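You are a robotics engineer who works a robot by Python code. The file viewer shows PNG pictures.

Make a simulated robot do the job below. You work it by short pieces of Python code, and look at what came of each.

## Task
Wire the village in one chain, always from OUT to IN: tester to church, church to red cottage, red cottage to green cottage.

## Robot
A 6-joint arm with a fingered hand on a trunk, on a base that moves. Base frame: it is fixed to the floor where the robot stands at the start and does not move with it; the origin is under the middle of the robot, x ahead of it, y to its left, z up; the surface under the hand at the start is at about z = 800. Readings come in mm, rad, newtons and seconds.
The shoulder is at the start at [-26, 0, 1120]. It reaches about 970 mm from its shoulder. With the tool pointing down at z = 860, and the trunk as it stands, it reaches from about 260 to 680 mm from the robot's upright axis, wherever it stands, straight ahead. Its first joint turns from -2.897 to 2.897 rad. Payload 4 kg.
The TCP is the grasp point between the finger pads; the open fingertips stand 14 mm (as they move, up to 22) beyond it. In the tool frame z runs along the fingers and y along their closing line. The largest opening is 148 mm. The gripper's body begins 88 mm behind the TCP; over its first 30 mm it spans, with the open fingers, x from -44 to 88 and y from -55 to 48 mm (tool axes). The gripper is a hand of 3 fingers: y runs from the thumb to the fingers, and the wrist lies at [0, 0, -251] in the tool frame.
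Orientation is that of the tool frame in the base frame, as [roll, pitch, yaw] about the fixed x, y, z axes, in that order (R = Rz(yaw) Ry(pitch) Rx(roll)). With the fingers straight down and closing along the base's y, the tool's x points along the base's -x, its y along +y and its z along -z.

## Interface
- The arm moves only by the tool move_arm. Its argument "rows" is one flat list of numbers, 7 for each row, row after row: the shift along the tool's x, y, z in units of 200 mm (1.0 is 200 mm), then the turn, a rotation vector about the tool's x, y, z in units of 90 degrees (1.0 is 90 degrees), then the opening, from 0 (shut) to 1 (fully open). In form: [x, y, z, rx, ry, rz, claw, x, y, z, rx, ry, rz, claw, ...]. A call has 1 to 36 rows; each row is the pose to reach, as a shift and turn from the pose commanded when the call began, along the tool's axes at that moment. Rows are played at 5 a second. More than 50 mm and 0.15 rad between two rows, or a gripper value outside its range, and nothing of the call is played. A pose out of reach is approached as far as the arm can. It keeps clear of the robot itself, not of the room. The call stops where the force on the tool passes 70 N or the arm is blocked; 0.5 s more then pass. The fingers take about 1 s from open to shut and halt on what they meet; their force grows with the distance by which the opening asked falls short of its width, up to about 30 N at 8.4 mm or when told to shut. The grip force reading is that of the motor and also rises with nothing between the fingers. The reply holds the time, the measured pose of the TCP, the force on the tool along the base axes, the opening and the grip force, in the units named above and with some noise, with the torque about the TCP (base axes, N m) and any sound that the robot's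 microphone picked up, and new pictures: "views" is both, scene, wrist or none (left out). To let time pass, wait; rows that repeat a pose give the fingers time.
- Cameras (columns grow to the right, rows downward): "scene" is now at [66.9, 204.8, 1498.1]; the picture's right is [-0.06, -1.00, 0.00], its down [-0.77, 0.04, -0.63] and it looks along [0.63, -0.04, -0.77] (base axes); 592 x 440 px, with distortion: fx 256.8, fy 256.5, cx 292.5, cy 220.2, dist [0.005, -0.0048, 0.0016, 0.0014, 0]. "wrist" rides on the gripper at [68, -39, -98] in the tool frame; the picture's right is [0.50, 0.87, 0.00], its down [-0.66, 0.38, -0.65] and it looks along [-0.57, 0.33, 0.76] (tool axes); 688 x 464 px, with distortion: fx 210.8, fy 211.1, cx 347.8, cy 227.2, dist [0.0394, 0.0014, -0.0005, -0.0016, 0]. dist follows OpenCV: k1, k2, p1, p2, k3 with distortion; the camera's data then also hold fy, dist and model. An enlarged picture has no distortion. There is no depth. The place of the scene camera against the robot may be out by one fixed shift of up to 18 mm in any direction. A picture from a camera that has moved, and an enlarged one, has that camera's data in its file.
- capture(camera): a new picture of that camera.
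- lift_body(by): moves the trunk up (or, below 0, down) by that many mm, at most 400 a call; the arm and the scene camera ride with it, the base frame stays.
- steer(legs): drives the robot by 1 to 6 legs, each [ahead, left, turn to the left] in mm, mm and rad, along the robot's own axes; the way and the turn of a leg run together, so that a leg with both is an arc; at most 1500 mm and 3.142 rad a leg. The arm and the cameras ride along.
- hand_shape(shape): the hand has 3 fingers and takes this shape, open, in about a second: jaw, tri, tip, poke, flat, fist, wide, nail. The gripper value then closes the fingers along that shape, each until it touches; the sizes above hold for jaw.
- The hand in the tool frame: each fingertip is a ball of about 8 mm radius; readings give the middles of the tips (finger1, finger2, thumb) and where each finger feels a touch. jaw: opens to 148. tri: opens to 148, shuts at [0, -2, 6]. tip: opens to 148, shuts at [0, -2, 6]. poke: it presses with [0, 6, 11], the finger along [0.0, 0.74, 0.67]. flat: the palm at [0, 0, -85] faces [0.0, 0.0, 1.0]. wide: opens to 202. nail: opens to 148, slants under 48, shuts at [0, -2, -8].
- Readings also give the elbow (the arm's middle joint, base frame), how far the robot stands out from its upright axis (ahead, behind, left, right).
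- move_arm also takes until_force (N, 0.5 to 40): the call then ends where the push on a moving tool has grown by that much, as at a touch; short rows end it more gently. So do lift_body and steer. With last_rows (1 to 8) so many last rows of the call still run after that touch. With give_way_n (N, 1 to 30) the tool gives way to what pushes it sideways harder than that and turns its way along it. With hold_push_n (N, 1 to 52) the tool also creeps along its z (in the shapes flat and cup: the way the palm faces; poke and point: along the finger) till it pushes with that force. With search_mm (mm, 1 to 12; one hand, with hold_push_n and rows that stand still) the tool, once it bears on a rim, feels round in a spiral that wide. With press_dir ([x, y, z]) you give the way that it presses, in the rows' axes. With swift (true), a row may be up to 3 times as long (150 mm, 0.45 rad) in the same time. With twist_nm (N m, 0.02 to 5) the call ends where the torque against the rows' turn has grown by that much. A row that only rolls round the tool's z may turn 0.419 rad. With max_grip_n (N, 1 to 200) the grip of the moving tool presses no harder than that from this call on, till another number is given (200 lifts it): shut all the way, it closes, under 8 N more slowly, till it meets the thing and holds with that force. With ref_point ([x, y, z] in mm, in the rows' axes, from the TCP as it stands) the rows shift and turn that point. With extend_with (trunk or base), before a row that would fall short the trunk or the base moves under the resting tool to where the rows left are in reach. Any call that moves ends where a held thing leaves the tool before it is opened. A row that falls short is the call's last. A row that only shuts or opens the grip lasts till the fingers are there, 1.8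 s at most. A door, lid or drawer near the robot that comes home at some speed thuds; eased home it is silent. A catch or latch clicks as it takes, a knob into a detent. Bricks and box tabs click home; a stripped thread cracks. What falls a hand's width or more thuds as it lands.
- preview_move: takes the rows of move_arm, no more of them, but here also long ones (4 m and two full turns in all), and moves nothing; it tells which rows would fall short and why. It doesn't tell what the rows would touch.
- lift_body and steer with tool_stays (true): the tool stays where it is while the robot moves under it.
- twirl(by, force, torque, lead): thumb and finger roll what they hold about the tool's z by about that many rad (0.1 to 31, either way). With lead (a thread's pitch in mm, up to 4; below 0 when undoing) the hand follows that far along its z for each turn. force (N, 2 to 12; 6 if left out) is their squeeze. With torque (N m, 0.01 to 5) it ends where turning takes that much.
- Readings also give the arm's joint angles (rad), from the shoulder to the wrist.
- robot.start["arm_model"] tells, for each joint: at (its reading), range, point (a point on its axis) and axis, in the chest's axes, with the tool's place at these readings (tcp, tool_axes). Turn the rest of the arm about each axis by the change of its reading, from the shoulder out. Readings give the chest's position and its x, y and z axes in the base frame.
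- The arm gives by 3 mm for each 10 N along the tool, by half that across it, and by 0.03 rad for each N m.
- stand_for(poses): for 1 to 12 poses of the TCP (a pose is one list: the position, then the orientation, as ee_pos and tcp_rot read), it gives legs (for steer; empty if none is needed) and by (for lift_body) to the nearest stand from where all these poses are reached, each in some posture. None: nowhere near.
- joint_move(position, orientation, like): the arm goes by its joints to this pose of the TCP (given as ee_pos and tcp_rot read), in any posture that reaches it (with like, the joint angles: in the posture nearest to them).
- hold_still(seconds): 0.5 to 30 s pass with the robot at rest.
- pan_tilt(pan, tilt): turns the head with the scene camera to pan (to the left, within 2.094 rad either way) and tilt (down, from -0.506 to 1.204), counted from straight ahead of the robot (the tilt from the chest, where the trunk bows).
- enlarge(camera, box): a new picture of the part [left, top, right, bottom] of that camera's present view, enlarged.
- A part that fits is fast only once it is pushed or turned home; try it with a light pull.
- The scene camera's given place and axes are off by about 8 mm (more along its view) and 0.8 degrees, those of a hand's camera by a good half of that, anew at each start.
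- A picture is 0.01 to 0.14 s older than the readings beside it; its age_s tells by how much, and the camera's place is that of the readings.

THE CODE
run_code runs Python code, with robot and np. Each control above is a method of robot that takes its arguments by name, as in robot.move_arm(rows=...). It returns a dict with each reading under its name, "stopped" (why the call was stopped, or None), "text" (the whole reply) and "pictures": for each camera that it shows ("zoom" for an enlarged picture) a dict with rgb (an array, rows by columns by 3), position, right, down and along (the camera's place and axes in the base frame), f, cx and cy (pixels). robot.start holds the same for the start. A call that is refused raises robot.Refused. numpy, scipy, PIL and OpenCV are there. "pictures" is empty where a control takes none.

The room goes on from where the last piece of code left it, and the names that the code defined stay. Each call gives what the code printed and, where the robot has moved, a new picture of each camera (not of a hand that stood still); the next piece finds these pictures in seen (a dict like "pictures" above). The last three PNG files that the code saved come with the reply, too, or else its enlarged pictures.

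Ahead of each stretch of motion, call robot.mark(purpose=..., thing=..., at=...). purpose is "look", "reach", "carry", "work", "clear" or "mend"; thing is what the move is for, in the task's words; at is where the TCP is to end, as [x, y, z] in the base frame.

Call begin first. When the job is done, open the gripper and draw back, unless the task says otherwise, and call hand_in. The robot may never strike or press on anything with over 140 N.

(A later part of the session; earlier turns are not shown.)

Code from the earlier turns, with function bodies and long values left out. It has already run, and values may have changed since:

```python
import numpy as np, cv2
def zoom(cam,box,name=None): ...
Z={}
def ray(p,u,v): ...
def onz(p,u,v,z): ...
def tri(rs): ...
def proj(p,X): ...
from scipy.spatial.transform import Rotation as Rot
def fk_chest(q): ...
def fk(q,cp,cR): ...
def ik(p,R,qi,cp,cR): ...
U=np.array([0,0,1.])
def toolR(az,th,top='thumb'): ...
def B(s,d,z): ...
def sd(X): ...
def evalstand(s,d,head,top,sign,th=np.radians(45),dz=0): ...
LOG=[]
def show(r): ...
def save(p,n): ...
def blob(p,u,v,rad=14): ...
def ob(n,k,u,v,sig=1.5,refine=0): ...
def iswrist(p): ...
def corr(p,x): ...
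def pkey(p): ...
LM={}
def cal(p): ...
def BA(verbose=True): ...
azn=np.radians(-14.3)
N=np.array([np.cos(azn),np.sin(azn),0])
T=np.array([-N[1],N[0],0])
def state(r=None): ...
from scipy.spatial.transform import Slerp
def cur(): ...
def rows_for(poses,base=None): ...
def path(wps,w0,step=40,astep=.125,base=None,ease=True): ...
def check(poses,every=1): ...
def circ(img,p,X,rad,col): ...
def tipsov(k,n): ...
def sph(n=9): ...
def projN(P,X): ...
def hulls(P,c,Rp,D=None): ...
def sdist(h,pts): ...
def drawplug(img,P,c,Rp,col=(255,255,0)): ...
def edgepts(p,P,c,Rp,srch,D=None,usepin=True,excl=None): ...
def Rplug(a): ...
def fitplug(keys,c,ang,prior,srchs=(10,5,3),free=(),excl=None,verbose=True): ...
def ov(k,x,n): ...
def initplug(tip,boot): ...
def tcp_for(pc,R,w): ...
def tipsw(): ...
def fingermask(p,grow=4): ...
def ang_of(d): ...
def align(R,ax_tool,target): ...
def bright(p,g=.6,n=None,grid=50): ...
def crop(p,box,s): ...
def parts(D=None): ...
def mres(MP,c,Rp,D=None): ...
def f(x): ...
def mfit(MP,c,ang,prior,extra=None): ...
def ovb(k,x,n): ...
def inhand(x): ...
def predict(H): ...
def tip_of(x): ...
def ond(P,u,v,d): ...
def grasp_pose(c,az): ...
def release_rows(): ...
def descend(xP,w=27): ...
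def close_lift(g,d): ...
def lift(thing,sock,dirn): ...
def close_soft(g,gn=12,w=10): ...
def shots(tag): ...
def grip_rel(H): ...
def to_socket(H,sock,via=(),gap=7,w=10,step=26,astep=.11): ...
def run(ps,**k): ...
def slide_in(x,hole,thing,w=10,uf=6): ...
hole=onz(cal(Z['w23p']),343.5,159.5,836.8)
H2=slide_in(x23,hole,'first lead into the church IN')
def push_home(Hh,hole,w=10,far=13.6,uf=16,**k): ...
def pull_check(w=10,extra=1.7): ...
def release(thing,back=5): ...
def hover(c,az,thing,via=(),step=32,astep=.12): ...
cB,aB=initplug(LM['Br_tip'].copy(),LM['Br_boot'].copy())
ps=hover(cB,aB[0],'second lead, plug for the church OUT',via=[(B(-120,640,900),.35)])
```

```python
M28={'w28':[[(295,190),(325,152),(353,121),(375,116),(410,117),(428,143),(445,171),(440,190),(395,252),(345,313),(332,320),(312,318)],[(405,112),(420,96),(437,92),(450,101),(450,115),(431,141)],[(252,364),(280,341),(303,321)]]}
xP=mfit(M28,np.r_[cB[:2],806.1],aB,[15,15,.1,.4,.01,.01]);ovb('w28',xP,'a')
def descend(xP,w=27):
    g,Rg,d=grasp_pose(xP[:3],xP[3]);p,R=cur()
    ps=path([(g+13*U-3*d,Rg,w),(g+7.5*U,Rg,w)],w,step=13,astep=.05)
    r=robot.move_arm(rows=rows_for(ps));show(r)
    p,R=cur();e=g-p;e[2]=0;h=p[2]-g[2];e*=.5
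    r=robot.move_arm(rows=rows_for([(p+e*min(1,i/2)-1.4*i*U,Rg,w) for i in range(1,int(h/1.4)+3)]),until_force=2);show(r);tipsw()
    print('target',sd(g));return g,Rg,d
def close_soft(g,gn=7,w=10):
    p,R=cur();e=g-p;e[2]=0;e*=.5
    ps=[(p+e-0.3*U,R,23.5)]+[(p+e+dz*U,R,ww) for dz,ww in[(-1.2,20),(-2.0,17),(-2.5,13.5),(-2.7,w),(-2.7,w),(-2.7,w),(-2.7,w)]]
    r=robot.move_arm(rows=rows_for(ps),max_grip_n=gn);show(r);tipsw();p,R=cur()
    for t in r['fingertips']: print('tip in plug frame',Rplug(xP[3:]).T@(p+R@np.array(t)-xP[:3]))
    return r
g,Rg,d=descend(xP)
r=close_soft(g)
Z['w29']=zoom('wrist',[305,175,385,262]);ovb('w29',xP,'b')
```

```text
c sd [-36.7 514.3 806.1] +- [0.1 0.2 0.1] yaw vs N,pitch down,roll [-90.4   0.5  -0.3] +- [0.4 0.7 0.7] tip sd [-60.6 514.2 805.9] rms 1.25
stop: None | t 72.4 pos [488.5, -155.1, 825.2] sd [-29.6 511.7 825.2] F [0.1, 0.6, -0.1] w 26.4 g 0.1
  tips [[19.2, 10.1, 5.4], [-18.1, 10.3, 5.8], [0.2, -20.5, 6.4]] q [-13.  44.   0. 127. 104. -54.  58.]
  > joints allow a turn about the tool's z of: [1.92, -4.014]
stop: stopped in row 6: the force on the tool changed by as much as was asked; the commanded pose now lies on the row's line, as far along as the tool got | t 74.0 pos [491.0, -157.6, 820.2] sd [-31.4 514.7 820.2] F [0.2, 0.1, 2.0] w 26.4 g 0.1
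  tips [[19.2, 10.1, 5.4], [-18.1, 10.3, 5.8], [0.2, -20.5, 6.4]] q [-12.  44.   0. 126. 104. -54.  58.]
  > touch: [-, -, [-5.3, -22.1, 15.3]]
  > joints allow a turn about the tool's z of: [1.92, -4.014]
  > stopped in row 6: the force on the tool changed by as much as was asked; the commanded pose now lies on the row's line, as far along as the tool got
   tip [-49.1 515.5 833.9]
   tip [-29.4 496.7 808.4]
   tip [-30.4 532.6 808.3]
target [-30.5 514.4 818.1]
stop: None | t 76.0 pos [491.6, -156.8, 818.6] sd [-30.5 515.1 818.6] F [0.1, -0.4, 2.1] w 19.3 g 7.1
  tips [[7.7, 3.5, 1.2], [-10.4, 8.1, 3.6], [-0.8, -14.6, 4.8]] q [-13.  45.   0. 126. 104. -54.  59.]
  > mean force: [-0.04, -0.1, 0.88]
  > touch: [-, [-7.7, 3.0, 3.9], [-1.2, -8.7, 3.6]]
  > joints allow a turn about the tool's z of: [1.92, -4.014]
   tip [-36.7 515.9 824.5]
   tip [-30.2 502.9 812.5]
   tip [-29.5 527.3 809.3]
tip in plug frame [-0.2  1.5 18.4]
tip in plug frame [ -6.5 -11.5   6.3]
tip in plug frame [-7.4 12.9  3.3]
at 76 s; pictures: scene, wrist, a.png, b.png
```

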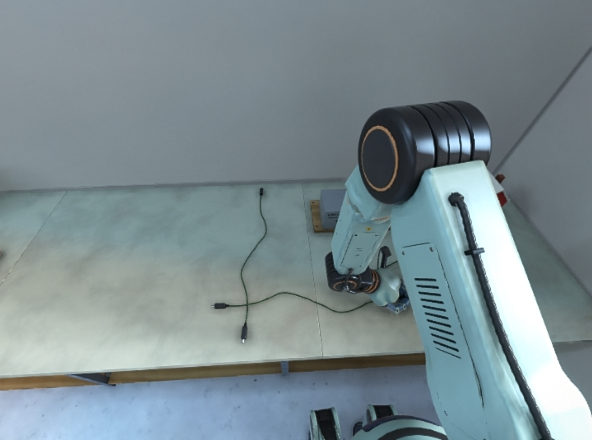

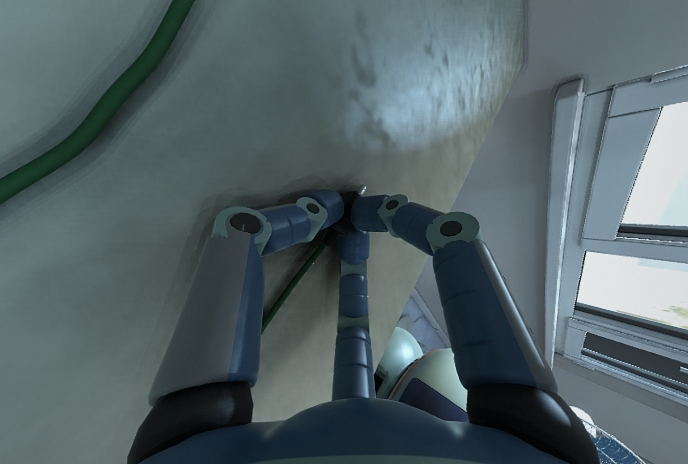

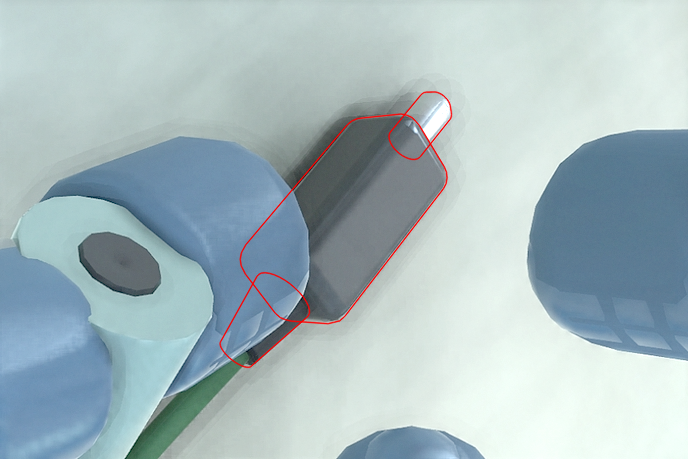

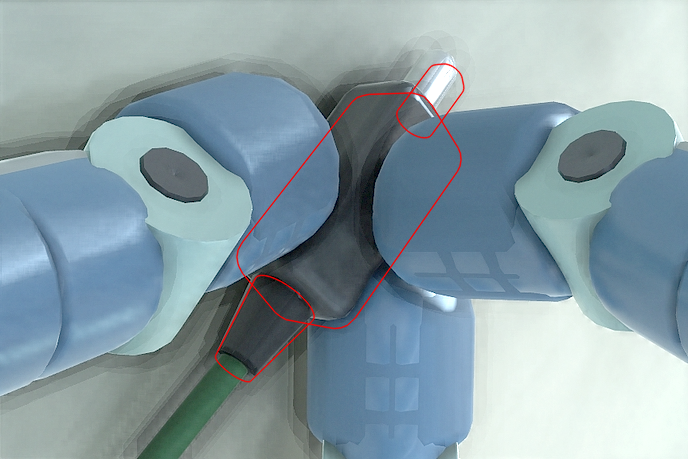

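```python
def carry(xP,sock,thing,via,gap=9,step=28):
    Hh=inhand(xP);p,R=cur()
    robot.mark(purpose='carry',thing=thing,at=[float(v) for v in LM[sock]-38*N+13*U])
    up=[(p+dz*U,R,10) for dz in(2,6,13)]
    Ri=align(R,Hh['ax'],N);pre=LM[sock]-gap*N-Ri@Hh['tip'];sl=Slerp([0,1],Rot.from_matrix([R,Ri]))
    wps=[(x,sl(t).as_matrix(),10) for x,t in via]+[(pre-18*N+2*U,Ri,10),(pre,Ri,10)]
    ps=up+path(wps,10,step=step,astep=.115,base=up[-1][:2]);check(ps,4);print(len(ps),'rows')
    return Hh,ps+[ps[-1]]
H3,ps=carry(xP,'cOUT','second lead to the church OUT',[(B(-90,525,855),.2),(B(-200,580,860),.7)])
r=run(ps,views='both');tipsw()
def shots2(tag):
    Z[tag+'p']=zoom('wrist',[335,160,395,212]);Z[tag+'b']=zoom('wrist',[312,222,362,260]);bright(Z[tag+'p'],n='a');bright(Z[tag+'b'],n='b')
shots2('w30')
```

```text
0 [-30.5 515.1 820.6] [-12.  45. 126. 104. -54.  58.] 0.0 10
4 [-62.4 519.3 846.8] [ -8.  39. 133.  89. -53.  61.] 0.0 10
8 [-134.   539.9  858. ] [ 11.  37. 144.  41. -57.  68.] 0.0 10
12 [-191.2  572.8  860. ] [ 33.  38. 140.  -4. -57.  65.] 0.0 10
16 [-221.1  658.6  854.7] [ 41.  43. 120. -41. -47.  74.] 0.0 10
19 [-223.8  716.   849.2] [ 40.  47. 108. -54. -43.  84.] 0.0 10
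20 rows
stop: None | t 80.3 pos [636.2, -393.8, 848.4] sd [-224.5  713.8  848.4] F [0.1, 0.3, -0.6] w 19.1 g 6.9
  tips [[7.7, 3.5, 1.2], [-10.7, 6.3, 4.2], [0.0, -14.5, 4.3]] q [ 40.  47.   0. 108. -54. -43.  83.]
  > touch: [-, [-7.1, 1.7, 3.8], [-3.8, -9.9, 3.6]]
  > joints allow a turn about the tool's z of: [1.571, -4.363]
   tip [-223.6  719.9  854.3]
   tip [-235.3  713.3  841.1]
   tip [-212.   712.7  839.9]
at 81 s; pictures: scene, wrist, a.png, b.png
```

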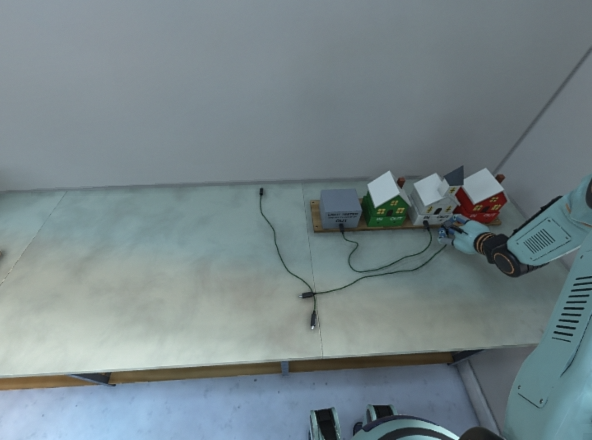

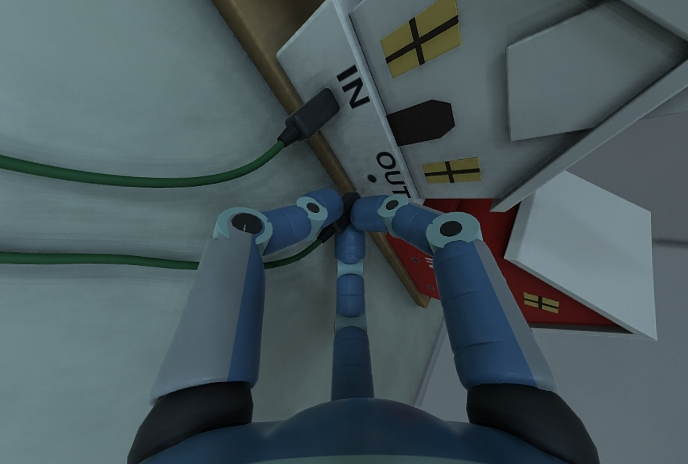

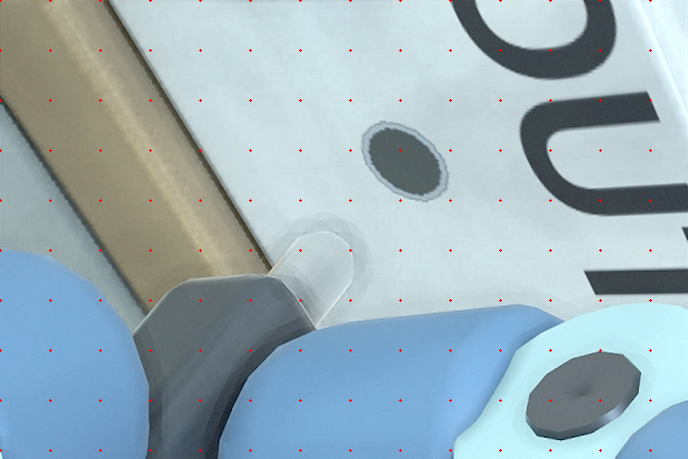

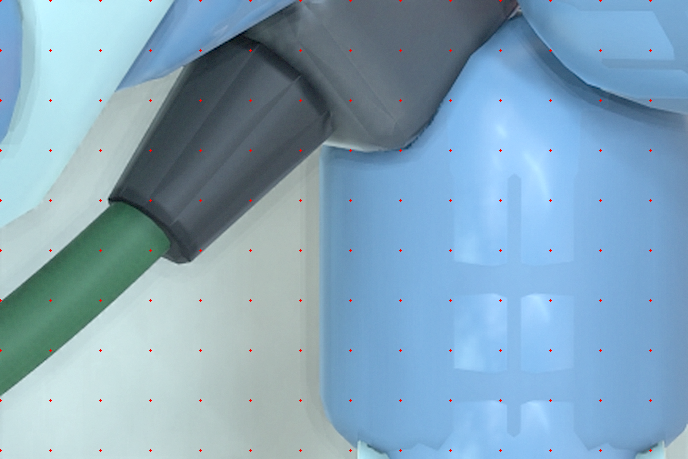

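```python
M30={'w30p':[[(135,330),(160,302),(188,280),(220,276),(262,275),(280,280),(300,306),(313,326)],[(272,270),(290,247),(305,234),(325,231),(345,241),(353,262),(351,281),(334,304),(318,326)],[]],
 'w30b':[[(330,146),(365,150),(402,148),(425,127),(448,92),(470,56),(500,25)],[],[(185,68),(148,132),(109,200),(185,263),(240,214),(290,170),(325,140)]]}
xh=predict(H3);x30=mfit(M30,xh[:3],xh[3:],[5,5,5,.5,.5,.5]);ovb('w30p',x30,'a');ovb('w30b',x30,'b')
hole=onz(cal(Z['w30p']),405,161,836.8);print('hole',sd(hole),sd(LM['cOUT']))
grip_rel(inhand(x30))
Z['s30']=zoom('scene',[275,265,355,335]);bright(Z['s30'],n='c',g=.8,grid=0)
```

```text
c sd [-224.7  722.5  835.4] +- [0.2 0.3 0.4] yaw vs N,pitch down,roll [-1.2 -2.3 -5.5] +- [0.3 0.5 1.5] tip sd [-225.2  746.3  836.3] rms 1.17
hole [-225.4  757.1  836.8] [-224.6  755.3  836.7]
tip in plug frame [-1.9 -0.8 19.1]
tip in plug frame [ -8.7 -11.3   5. ]
tip in plug frame [-9.8 12.   6.2]
at 81 s; pictures: a.png, b.png, c.png
```

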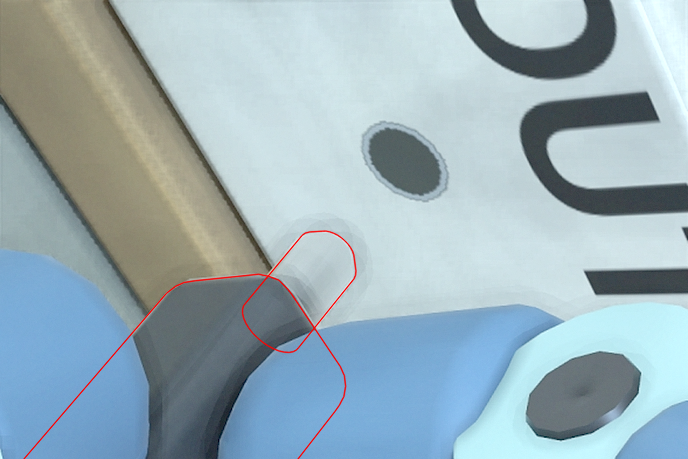

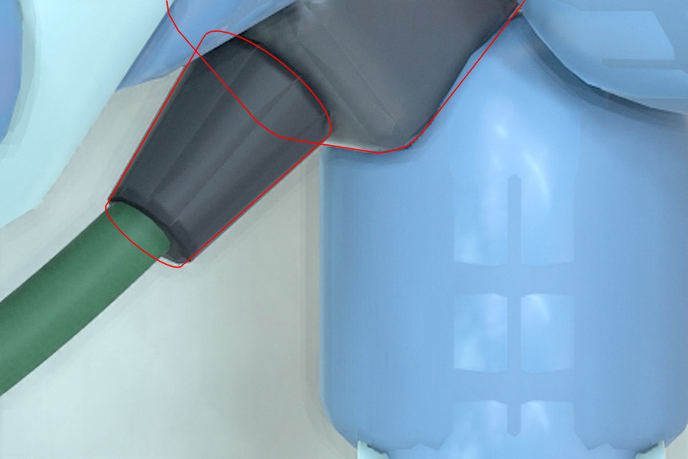

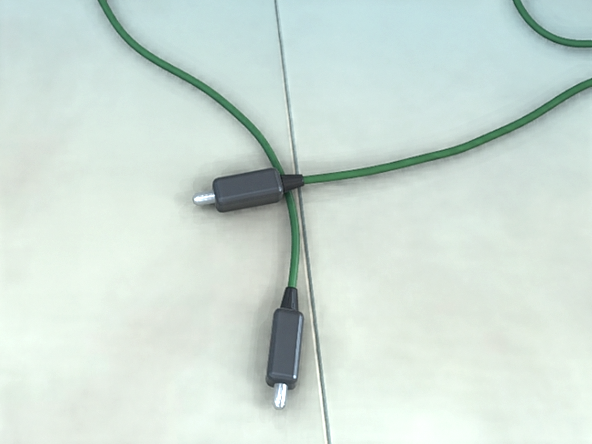

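```python
H3=slide_in(x30,hole,'second lead into the church OUT',uf=4)
shots('w31')
```

```text
offset [-0.1  0.   0.5] gap 10.7
stop: stopped in row 7: the force on the tool changed by as much as was asked; the commanded pose now lies on the row's line, as far along as the tool got | t 83.1 pos [648.9, -396.5, 852.8] sd [-223.9  726.7  852.8] F [-0.2, -0.5, 0.8] w 17.1 g 7.7
  tips [[7.7, 3.5, 1.2], [-12.9, 6.4, 4.4], [0.0, -14.5, 4.3]] q [ 39.  47.   0. 105. -59. -39.  89.]
  > touch: [-, [-9.0, 0.9, 5.0], [-3.3, -9.9, 4.3]]
  > joints allow a turn about the tool's z of: [1.396, -4.538]
  > stopped in row 7: the force on the tool changed by as much as was asked; the commanded pose now lies on the row's line, as far along as the tool got
tip vs hole [1.4 1.7 2.6] F sd [-0.5 -0.1  0.8]
at 83 s; pictures: scene, wrist, a.png, b.png
```

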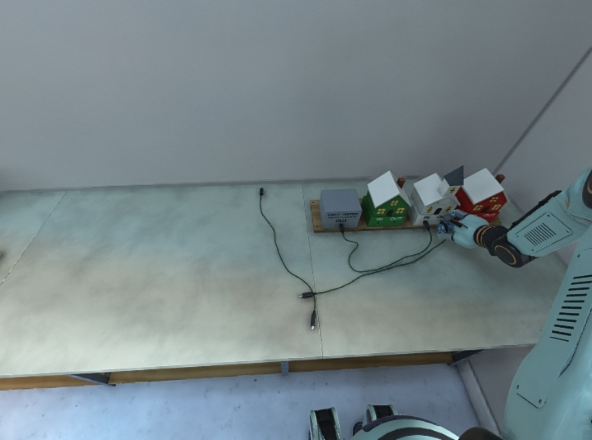

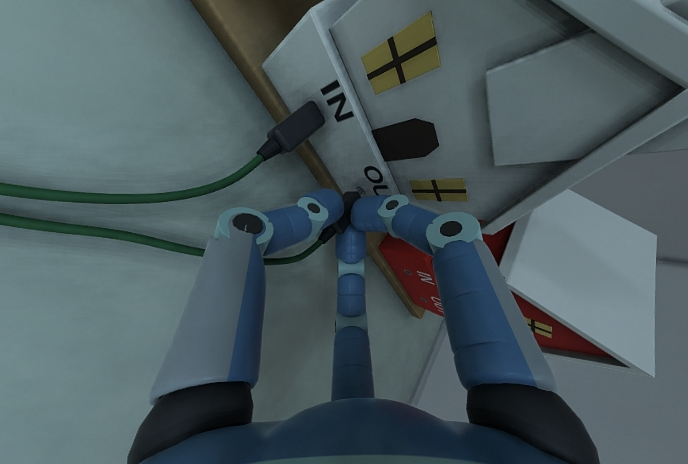

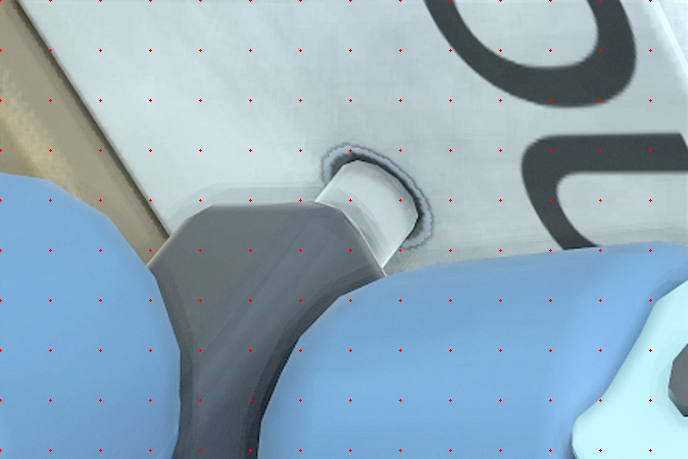

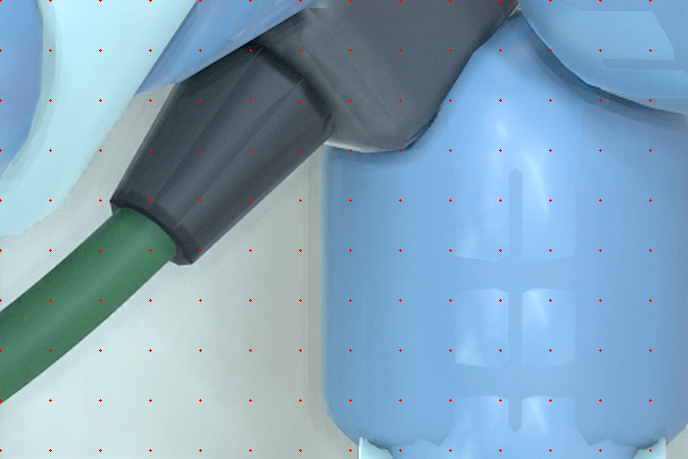

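```python
def push_home(Hh,hole,w=10,far=14.8,uf=15,gn=13):
    p,R=cur()
    r=robot.move_arm(rows=rows_for([(p+d*N,R,w) for d in [.6,1.2]+list(np.arange(2.4,far,1.2))]),until_force=uf,max_grip_n=gn);show(r)
    p2,R2=cur();print('moved',sd(p2-p),'tip vs hole',sd(p2+R2@Hh['tip']-hole),'F sd',sd(np.array(r['force'])));return r
r=push_home(H3,hole);shots('w32')
```

```text
stop: None | t 86.0 pos [657.7, -399.1, 853.1] sd [-224.3  735.9  853.1] F [-12.6, 4.2, 1.6] w 15.1 g 13.2
  tips [[0.4, 0.3, -1.7], [-11.1, 6.1, 4.0], [-0.5, -14.1, 4.4]] q [ 38.  47.   0. 103. -60. -37.  91.]
  > touch: [[-1.1, -3.3, 6.8], [-9.1, 1.5, 4.5], [-2.5, -9.7, 5.4]]
  > joints allow a turn about the tool's z of: [1.396, -4.538]
  > heard: snap
moved [-0.3  9.2  0.3] tip vs hole [ 1.  10.9  2.8] F sd [  1.  -13.2   1.6]
at 86 s; pictures: scene, wrist, a.png, b.png
```

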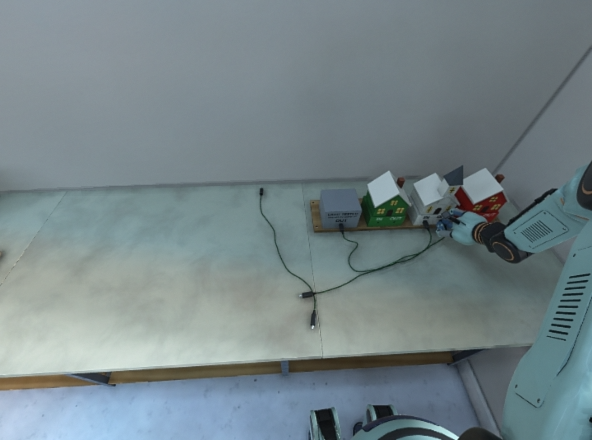

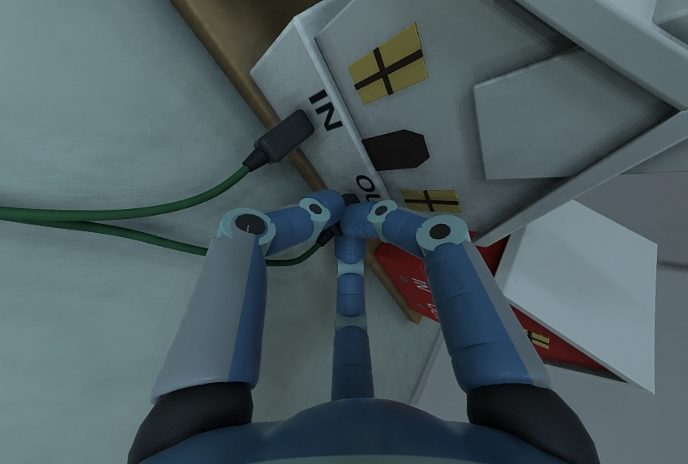

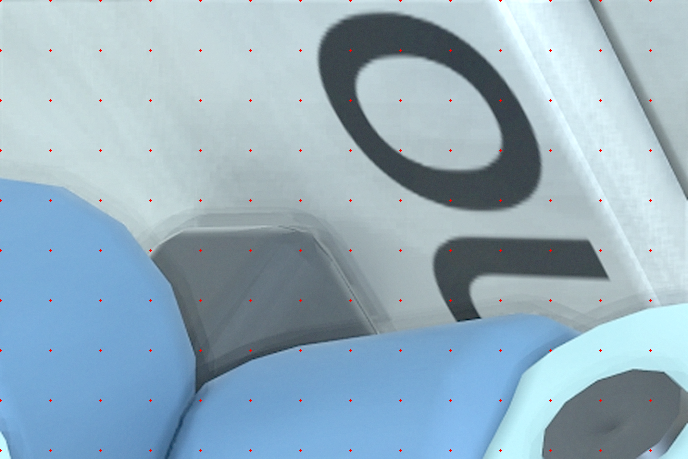

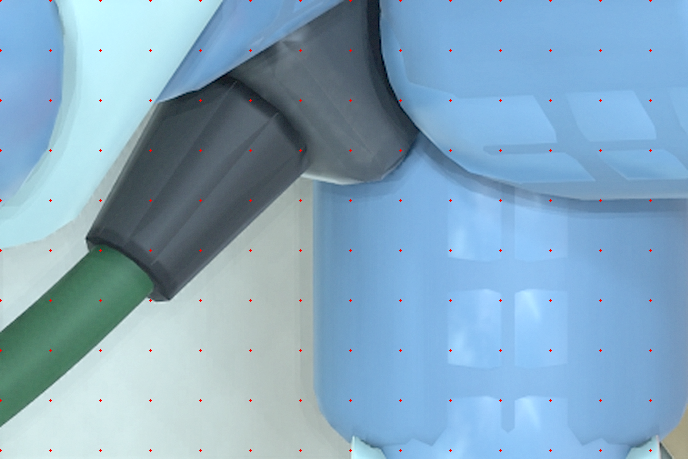

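```python
r=pull_check(extra=1.9)
Z['w33p']=zoom('wrist',[332,174,384,213]);bright(Z['w33p'],n='a')
Z['s33']=zoom('scene',[285,275,335,315]);bright(Z['s33'],n='b',g=.8)
Z['s33w']=zoom('scene',[240,175,460,345]);bright(Z['s33w'],n='c',g=.8,grid=0)
```

```text
stop: None | t 87.4 pos [655.0, -399.0, 851.6] sd [-224.9  733.3  851.6] F [2.2, -1.1, 0.3] w 14.5 g 13.0
  tips [[2.1, 0.3, -1.2], [-10.9, 7.6, 4.7], [0.4, -12.2, 5.3]] q [ 38.  47.   0. 104. -59. -38.  89.]
  > mean force: [2.42, -0.55, 0.05]
  > touch: [[-2.2, -0.3, 8.3], [-7.5, 1.7, 5.1], [-2.4, -8.9, 4.4]]
  > joints allow a turn about the tool's z of: [1.396, -4.538]
moved [-0.6 -2.6 -1.5] F sd [-0.5  2.4  0.3]
at 87 s; pictures: scene, wrist, a.png, b.png, c.png
```

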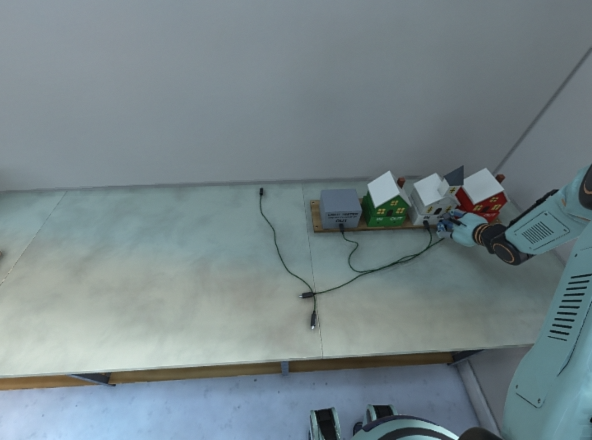

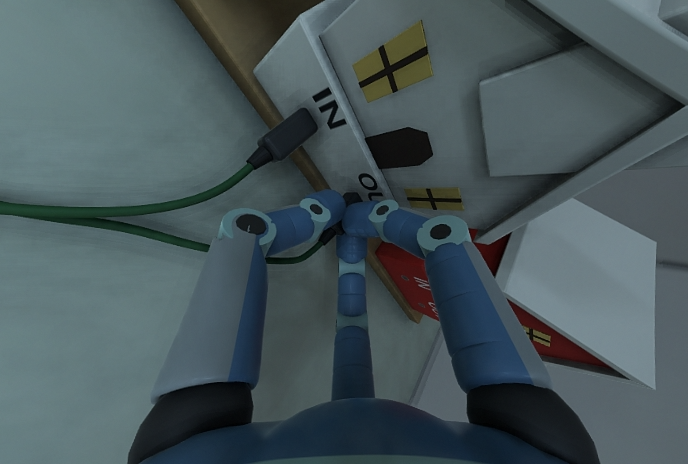

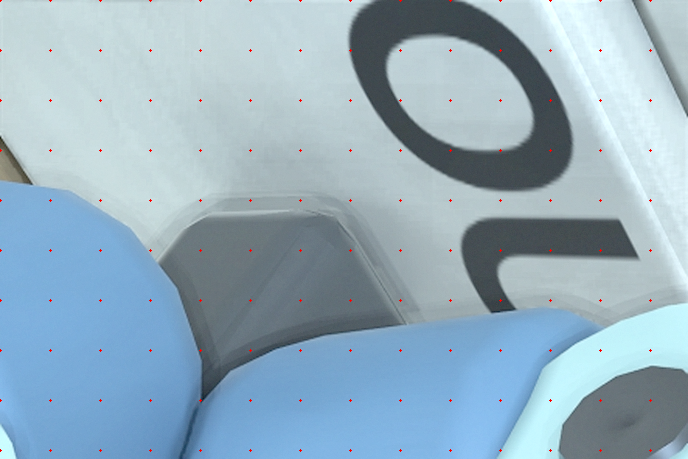

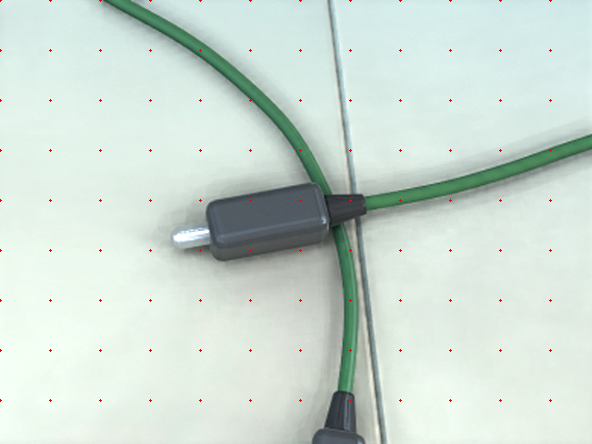

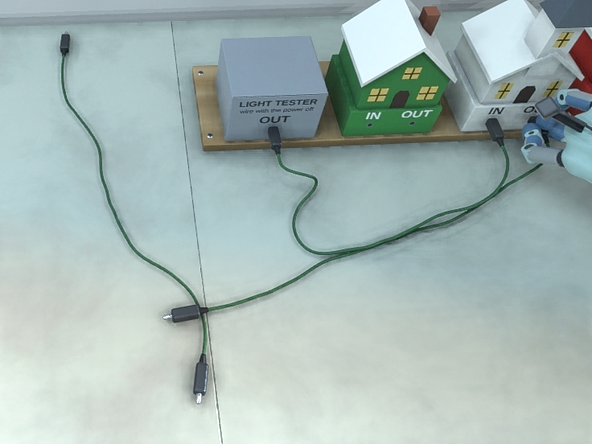

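```python
Ps=cal(Z['s33'])
tp=onz(Ps,171,239,806);bt=onz(Ps,366,205,806);print(sd(tp),sd(bt))
cB,aB=initplug(tp,bt);print(sd(cB),np.degrees(aB[0]-azn))
Rp=Rplug(aB)
for u,v in[(200,48),(250,90),(290,130),(312,165),(340,235),(349,275),(350,320),(346,390)]: print('cord',Rp.T@(onz(Ps,u,v,801.5)-cB))
r=release('second lead at the church OUT')
Z['w34']=zoom('wrist',[240,70,430,235]);bright(Z['w34'],n='a',grid=0)
TH=np.radians(42)
ps=hover(cB,aB[0],'second lead, plug for the red cottage IN',via=[(B(-150,660,915),.15),(B(60,580,910),.6)],step=38)
r=run(ps+[ps[-1]],views='both')
Z['w35']=zoom('wrist',[285,160,405,260]);bright(Z['w35'],n='b',g=.55)
```

```text
[259.9 531.  806. ] [210.4 537.3 806. ]
[235.7 534.1 806. ] 97.31535515597525
cord [  6.3 -51.6  -4.5]
cord [ -4.1 -37.7  -4.5]
cord [-11.9 -25.   -4.5]
cord [-15.3 -14.7  -4.5]
cord [-18.    4.7  -4.5]
cord [-17.8  15.2  -4.5]
cord [-15.3  26.3  -4.5]
cord [-10.3  43.   -4.5]
stop: None | t 88.9 pos [649.0, -396.4, 852.3] sd [-223.8  726.8  852.3] F [0.9, 0.3, -0.6] w 14.5 g 0.1
  tips [[8.1, 4.4, 2.6], [-12.0, 7.9, 5.9], [0.3, -14.3, 6.4]] q [ 39.  47.   0. 105. -59. -39.  89.]
  > touch: [-, [-7.3, 2.4, 7.2], [-2.7, -10.6, 5.6]]
  > joints allow a turn about the tool's z of: [1.396, -4.538]
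F sd [ 0.5  0.8 -0.6]
stop: None | t 90.3 pos [633.4, -393.6, 876.3] sd [-225.   711.   876.3] F [0.4, 0.6, 0.2] w 27.5 g 0.1
  tips [[18.8, 10.0, 6.1], [-18.5, 9.8, 5.7], [0.1, -21.1, 5.2]] q [ 40.  42.   0. 109. -61. -39.  90.]
  > joints allow a turn about the tool's z of: [1.396, -4.538]
0 [-212.   700.8  885.7] [ 41.  40. 111. -64. -40.  90.] 0.0 27
4 [-97.  637.1 914.7] [ 40.  31. 124. -82. -47.  85.] 0.0 27
8 [ 30.6 590.4 911.4] [ 31.  27. 130. -95. -49.  79.] 0.0 27
12 [135.1 553.2 889.9] [  18.   29.  130. -107.  -48.   77.] 0.0 27
16 [202.4 530.3 848.9] [   7.   36.  124. -115.  -47.   76.] 0.0 27
stop: None | t 94.1 pos [563.5, 67.3, 848.8] sd [204.4 529.4 848.8] F [-1.2, 0.2, -0.4] w 27.6 g 0.2
  tips [[18.2, 10.3, 6.1], [-18.5, 9.8, 5.7], [0.1, -21.1, 5.2]] q [   7.   36.    0.  124. -115.  -47.   76.]
  > joints allow a turn about the tool's z of: [1.571, -4.189]
at 94 s; pictures: scene, wrist, a.png, b.png
```

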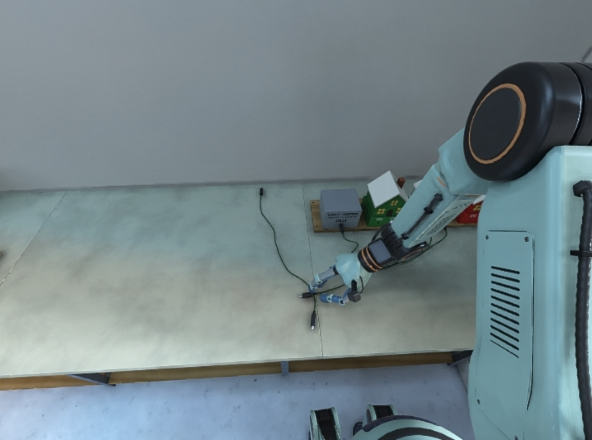

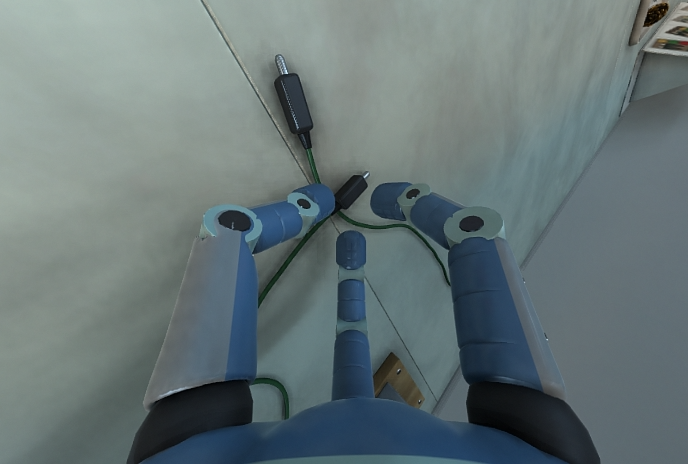

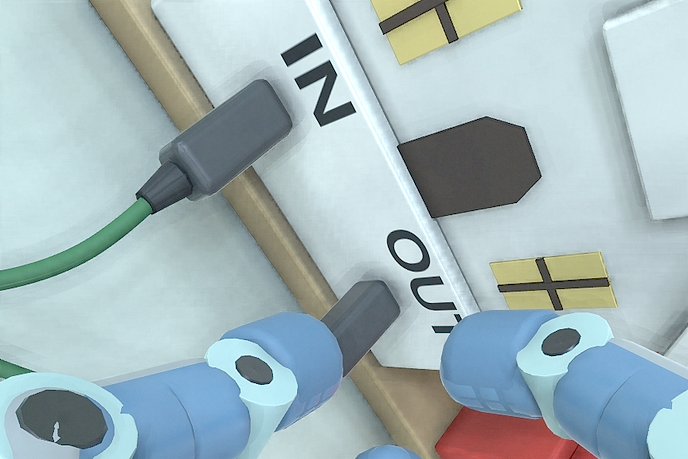

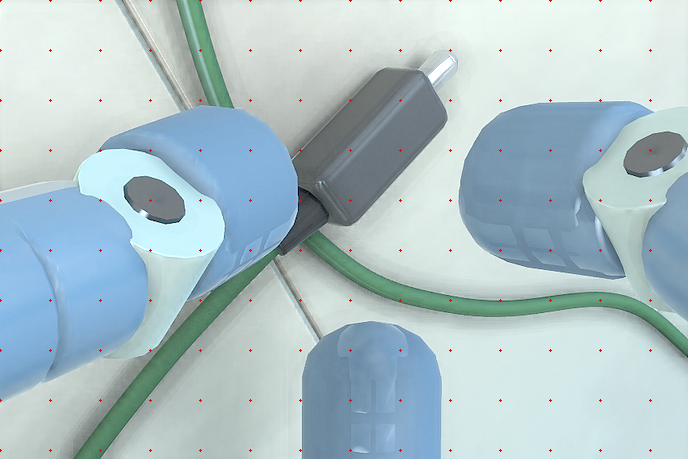

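```python
M35={'w35':[[(295,157),(335,114),(378,71),(395,68),(420,70),(434,90),(447,112),(444,127),(400,175),(356,222),(345,225),(330,222)],[(419,68),(435,53),(448,50),(458,58),(457,69),(435,90)],[(283,254),(305,237),(325,222)]]}
xP=mfit(M35,np.r_[cB[:2],806.1],aB,[15,15,.1,.4,.01,.01]);ovb('w35',xP,'a')
for u,v in[(318,243),(350,270),(400,294),(450,304),(500,308),(215,95),(200,50)]: print('cord',Rplug(xP[3:]).T@(onz(cal(Z['w35']),u,v,801.5)-xP[:3]))
BACK=4.5
def descend(xP,w=27,uf=2):
    g,Rg,d=grasp_pose(xP[:3],xP[3]);p,R=cur()
    ps=path([(g+15*U-2*d,Rg,w),(g+8.5*U,Rg,w)],27,step=13,astep=.05)
    r=robot.move_arm(rows=rows_for(ps));show(r)
    p,R=cur();e=g-p;e[2]=0;h=p[2]-g[2];e*=.5
    r=robot.move_arm(rows=rows_for([(p+e*min(1,i/2)-1.4*i*U,Rg,w) for i in range(1,int(h/1.4)+3)]),until_force=uf);show(r);tipsw()
    print('target',sd(g));return g,Rg,d
g,Rg,d=descend(xP,uf=2.5)
Z['w36']=zoom('wrist',[300,170,400,270]);ovb('w36',xP,'b')
```

```text
c sd [234.  531.9 806.1] +- [0.1 0.2 0.1] yaw vs N,pitch down,roll [97.2  0.6 -0.2] +- [0.5 0.7 0.6] tip sd [257.7 528.9 805.8] rms 1.05
cord [-16.1  -9.4  -4.8]
cord [-14.1 -18.4  -4.8]
cord [ -8.6 -30.8  -4.8]
cord [ -0.8 -41.9  -4.7]
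cord [  8.5 -53.   -4.7]
cord [-15.5  23.5  -4.6]
cord [-13.1  30.4  -4.6]
stop: None | t 95.4 pos [572.3, 91.2, 825.7] sd [229.7 532.  825.7] F [0.9, 0.8, 0.5] w 27.6 g 0.0
  tips [[18.2, 10.3, 6.1], [-18.5, 9.8, 5.7], [0.1, -21.1, 5.2]] q [   3.   39.    0.  123. -109.  -45.   73.]
  > joints allow a turn about the tool's z of: [1.745, -4.189]
stop: stopped in row 6: the force on the tool changed by as much as was asked; the commanded pose now lies on the row's line, as far along as the tool got | t 97.2 pos [570.8, 91.8, 822.3] sd [229.9 530.4 822.3] F [0.4, -0.1, 2.6] w 26.6 g 0.0
  tips [[18.2, 10.3, 6.1], [-18.5, 9.8, 5.7], [0.7, -20.7, 5.8]] q [   3.   40.    0.  123. -109.  -45.   72.]
  > touch: [-, -, [-4.7, -21.1, 15.1]]
  > joints allow a turn about the tool's z of: [1.745, -4.189]
  > stopped in row 6: the force on the tool changed by as much as was asked; the commanded pose now lies on the row's line, as far along as the tool got
   tip [249.4 527.9 831.8]
   tip [227.7 548.6 810.6]
   tip [224.4 512.7 811.5]
target [231.5 532.2 817.9]
at 97 s; pictures: scene, wrist, a.png, b.png
```

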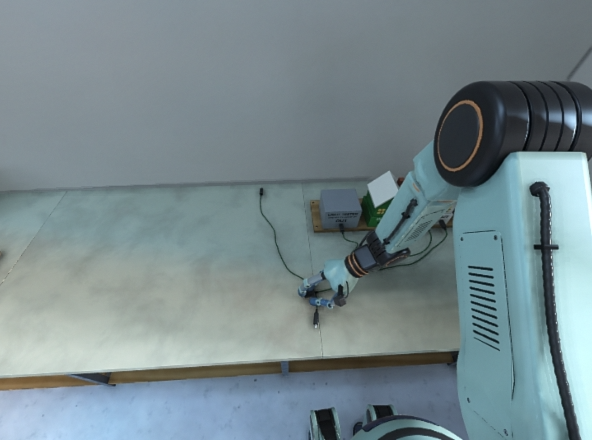

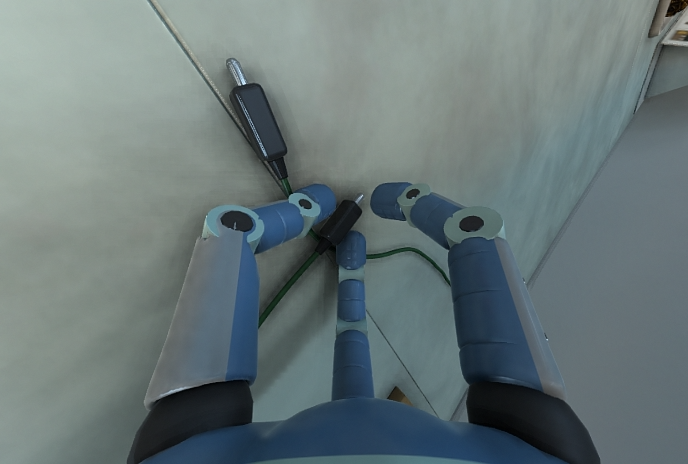

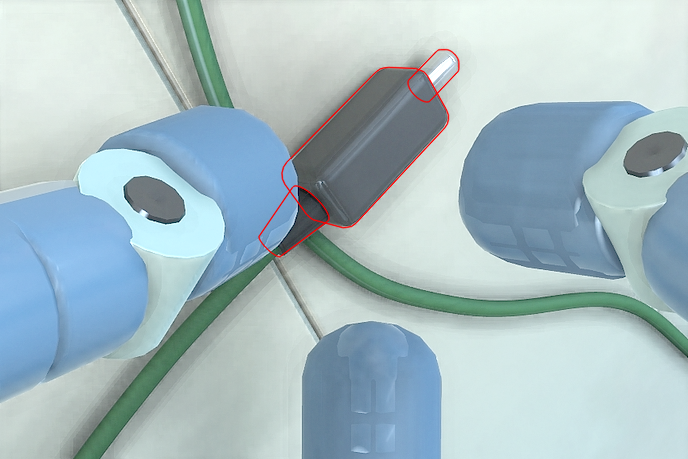

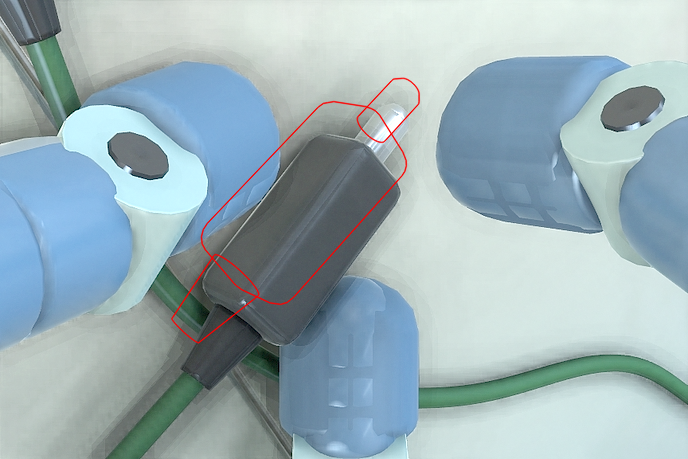

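```python
M36={'w36':[[(203,285),(207,268),(258,205),(312,141),(330,135),(358,139),(378,160),(398,184),(398,200),(360,252),(290,343),(270,344),(220,308)],[(355,136),(376,110),(393,104),(405,113),(405,128),(383,160)],[(214,308),(197,342),(182,368),(208,388),(235,363),(258,341)]]}
xP0=xP.copy()
xP=mfit(M36,xP[:3],xP[3:],[15,15,.1,.4,.01,.01]);ovb('w36',xP,'a')
xQ=mfit(M36,xP[:3],xP[3:],[15,15,5,.4,.3,.3]);ovb('w36',xQ,'b')
p,R=cur()
for t in LOG[-1]['fingertips']: print('tip in plug frame',Rplug(xP[3:]).T@(p+R@np.array(t)-xP[:3]))
for u,v in[(160,285),(200,315),(265,360),(430,397),(500,388),(65,100)]: print('cord',Rplug(xP[3:]).T@(onz(cal(Z['w36']),u,v,801.5)-xP[:3]))
Z['s36']=zoom('scene',[285,270,355,335]);bright(Z['s36'],n='c',g=.8,grid=0)
```

```text
c sd [230.8 536.2 806.1] +- [0.1 0.1 0.1] yaw vs N,pitch down,roll [103.5   0.5  -0.3] +- [0.4 0.5 0.6] tip sd [254.  530.7 805.9] rms 1.01
c sd [230.8 536.3 806. ] +- [0.4 0.1 0.5] yaw vs N,pitch down,roll [103.8   0.   -2.5] +- [1.  1.5 3.5] tip sd [254.  530.6 806. ] rms 0.97
tip in plug frame [19.8  3.7 25.9]
tip in plug frame [ -5.9 -11.3   4.4]
tip in plug frame [-0.8 24.3  5.5]
cord [-17.9  10.8  -4.7]
cord [-17.5   2.7  -4.7]
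cord [-16.3 -11.4  -4.8]
cord [ -2.5 -45.3  -4.8]
cord [  8.  -59.3  -4.8]
cord [-8.1 37.4 -4.5]
at 97 s; pictures: a.png, b.png, c.png
```

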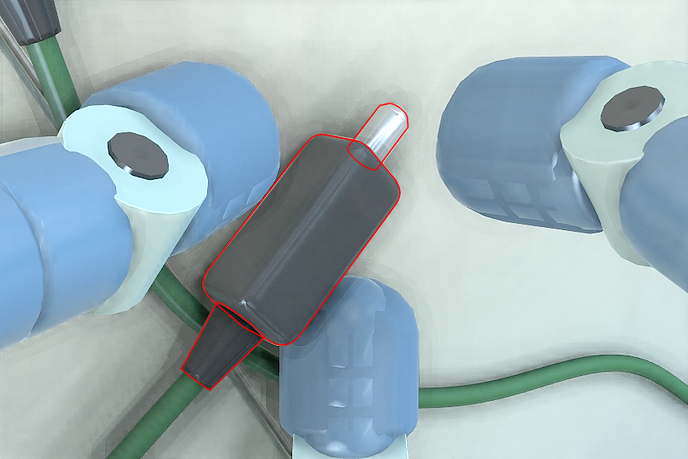

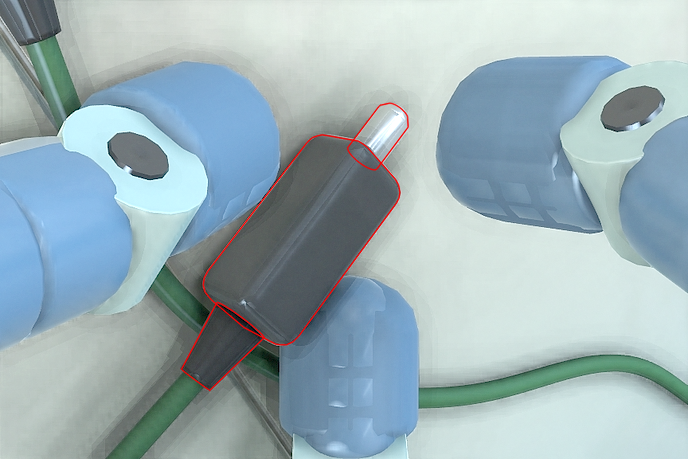

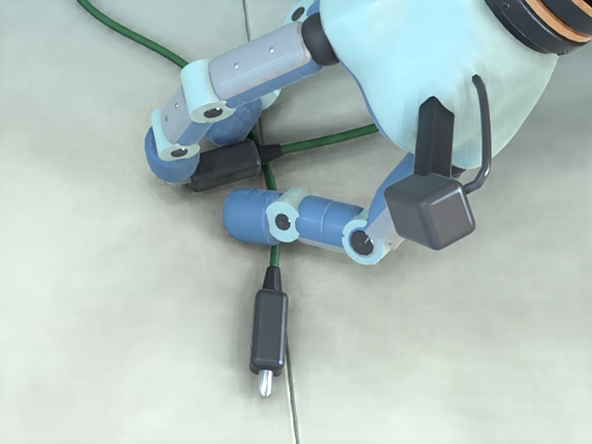

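```python
BACK=5.0
g,Rg,d=grasp_pose(xP[:3],xP[3]);p,R=cur();e=g-p;e[2]=0;print(sd(e));e*=.85
sl=Slerp([0,1],Rot.from_matrix([R,Rg]))
ps=[(p+e*t+dz*U,sl(t).as_matrix(),ww) for t,dz,ww in[(.35,0,23.5),(.7,-.8,20),(1,-1.8,17),(1,-2.6,13.5),(1,-3,10),(1,-3,10),(1,-3,10),(1,-3,10)]]
r=robot.move_arm(rows=rows_for(ps),max_grip_n=7);show(r);tipsw();p,R=cur()
for t in r['fingertips']: print('tip in plug frame',Rplug(xP[3:]).T@(p+R@np.array(t)-xP[:3]))
Z['w37']=zoom('wrist',[305,175,385,262]);ovb('w37',xP,'b')
```

```text
[-2.1  6.5  0. ]
stop: None | t 99.3 pos [576.9, 90.3, 817.9] sd [230.  536.7 817.9] F [0.8, 0.2, 2.0] w 17.5 g 7.0
  tips [[7.7, 4.1, 1.4], [-11.6, 7.5, 4.0], [-0.8, -12.8, 4.8]] q [   2.   41.    0.  118. -117.  -46.   76.]
  > mean force: [0.28, 0.06, 1.97]
  > touch: [[2.1, 6.7, 10.5], [-9.0, 3.6, 3.5], [-2.9, -7.1, 5.7]]
  > joints allow a turn about the tool's z of: [1.571, -4.363]
   tip [237.2 534.7 822.6]
   tip [230.9 549.2 810.7]
   tip [225.4 526.8 809.6]
tip in plug frame [ 6.4 -0.1 16.6]
tip in plug frame [ -2.9 -12.6   4.6]
tip in plug frame [-3.  10.4  3.5]
at 99 s; pictures: scene, wrist, b.png
```

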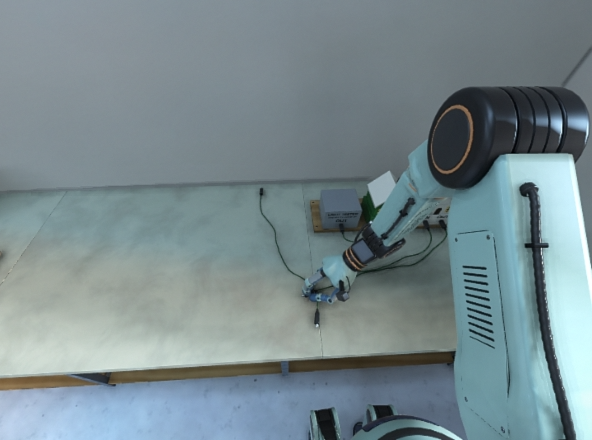

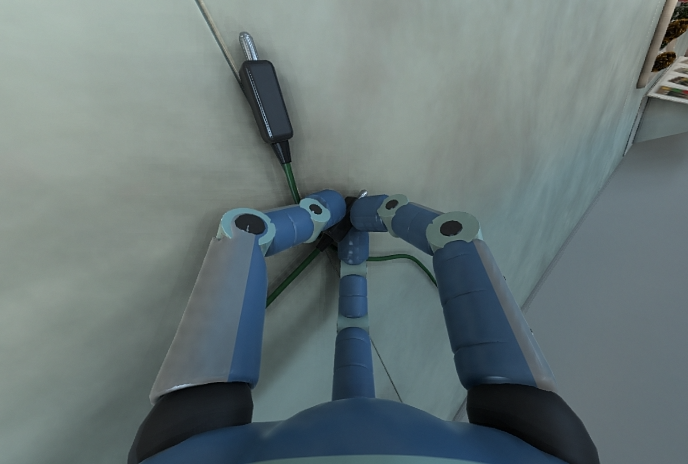

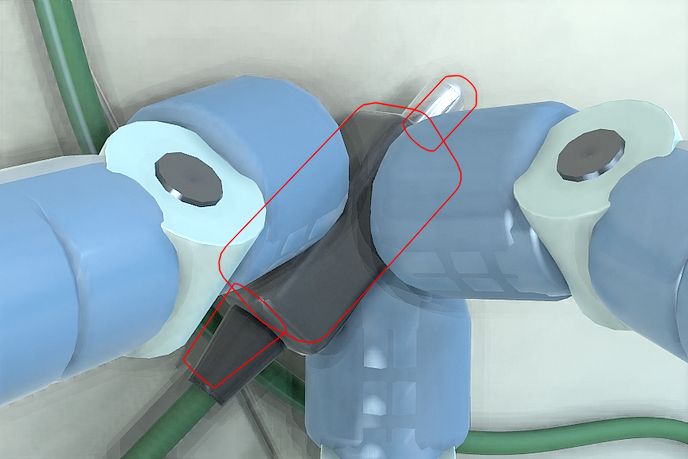

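```python
H4=inhand(xP);p,R=cur()
robot.mark(purpose='carry',thing='second lead to the red cottage IN',at=[float(v) for v in LM['rIN']-36*N+12*U])
ps=[(p+dz*U-ds*T,R,10) for dz,ds in[(2,0),(6,0),(13,0),(21,2),(28,7),(33,14),(35,19)]]
r=robot.move_arm(rows=rows_for(ps),views='both');show(r);tipsw()
shots('w38')
```

```text
stop: None | t 101.2 pos [572.2, 69.4, 851.9] sd [208.6 537.3 851.9] F [-0.3, 0.2, -0.3] w 17.1 g 6.6
  tips [[5.5, 4.0, 0.9], [-11.6, 7.5, 4.0], [0.1, -13.6, 4.8]] q [   5.   36.    0.  120. -122.  -49.   80.]
  > touch: [-, [-8.8, 1.9, 4.8], [-2.4, -9.2, 4.1]]
  > joints allow a turn about the tool's z of: [1.571, -4.363]
   tip [214.2 536.7 855.7]
   tip [209.5 549.8 844.7]
   tip [204.  526.3 843.9]
at 101 s; pictures: scene, wrist, a.png, b.png
```

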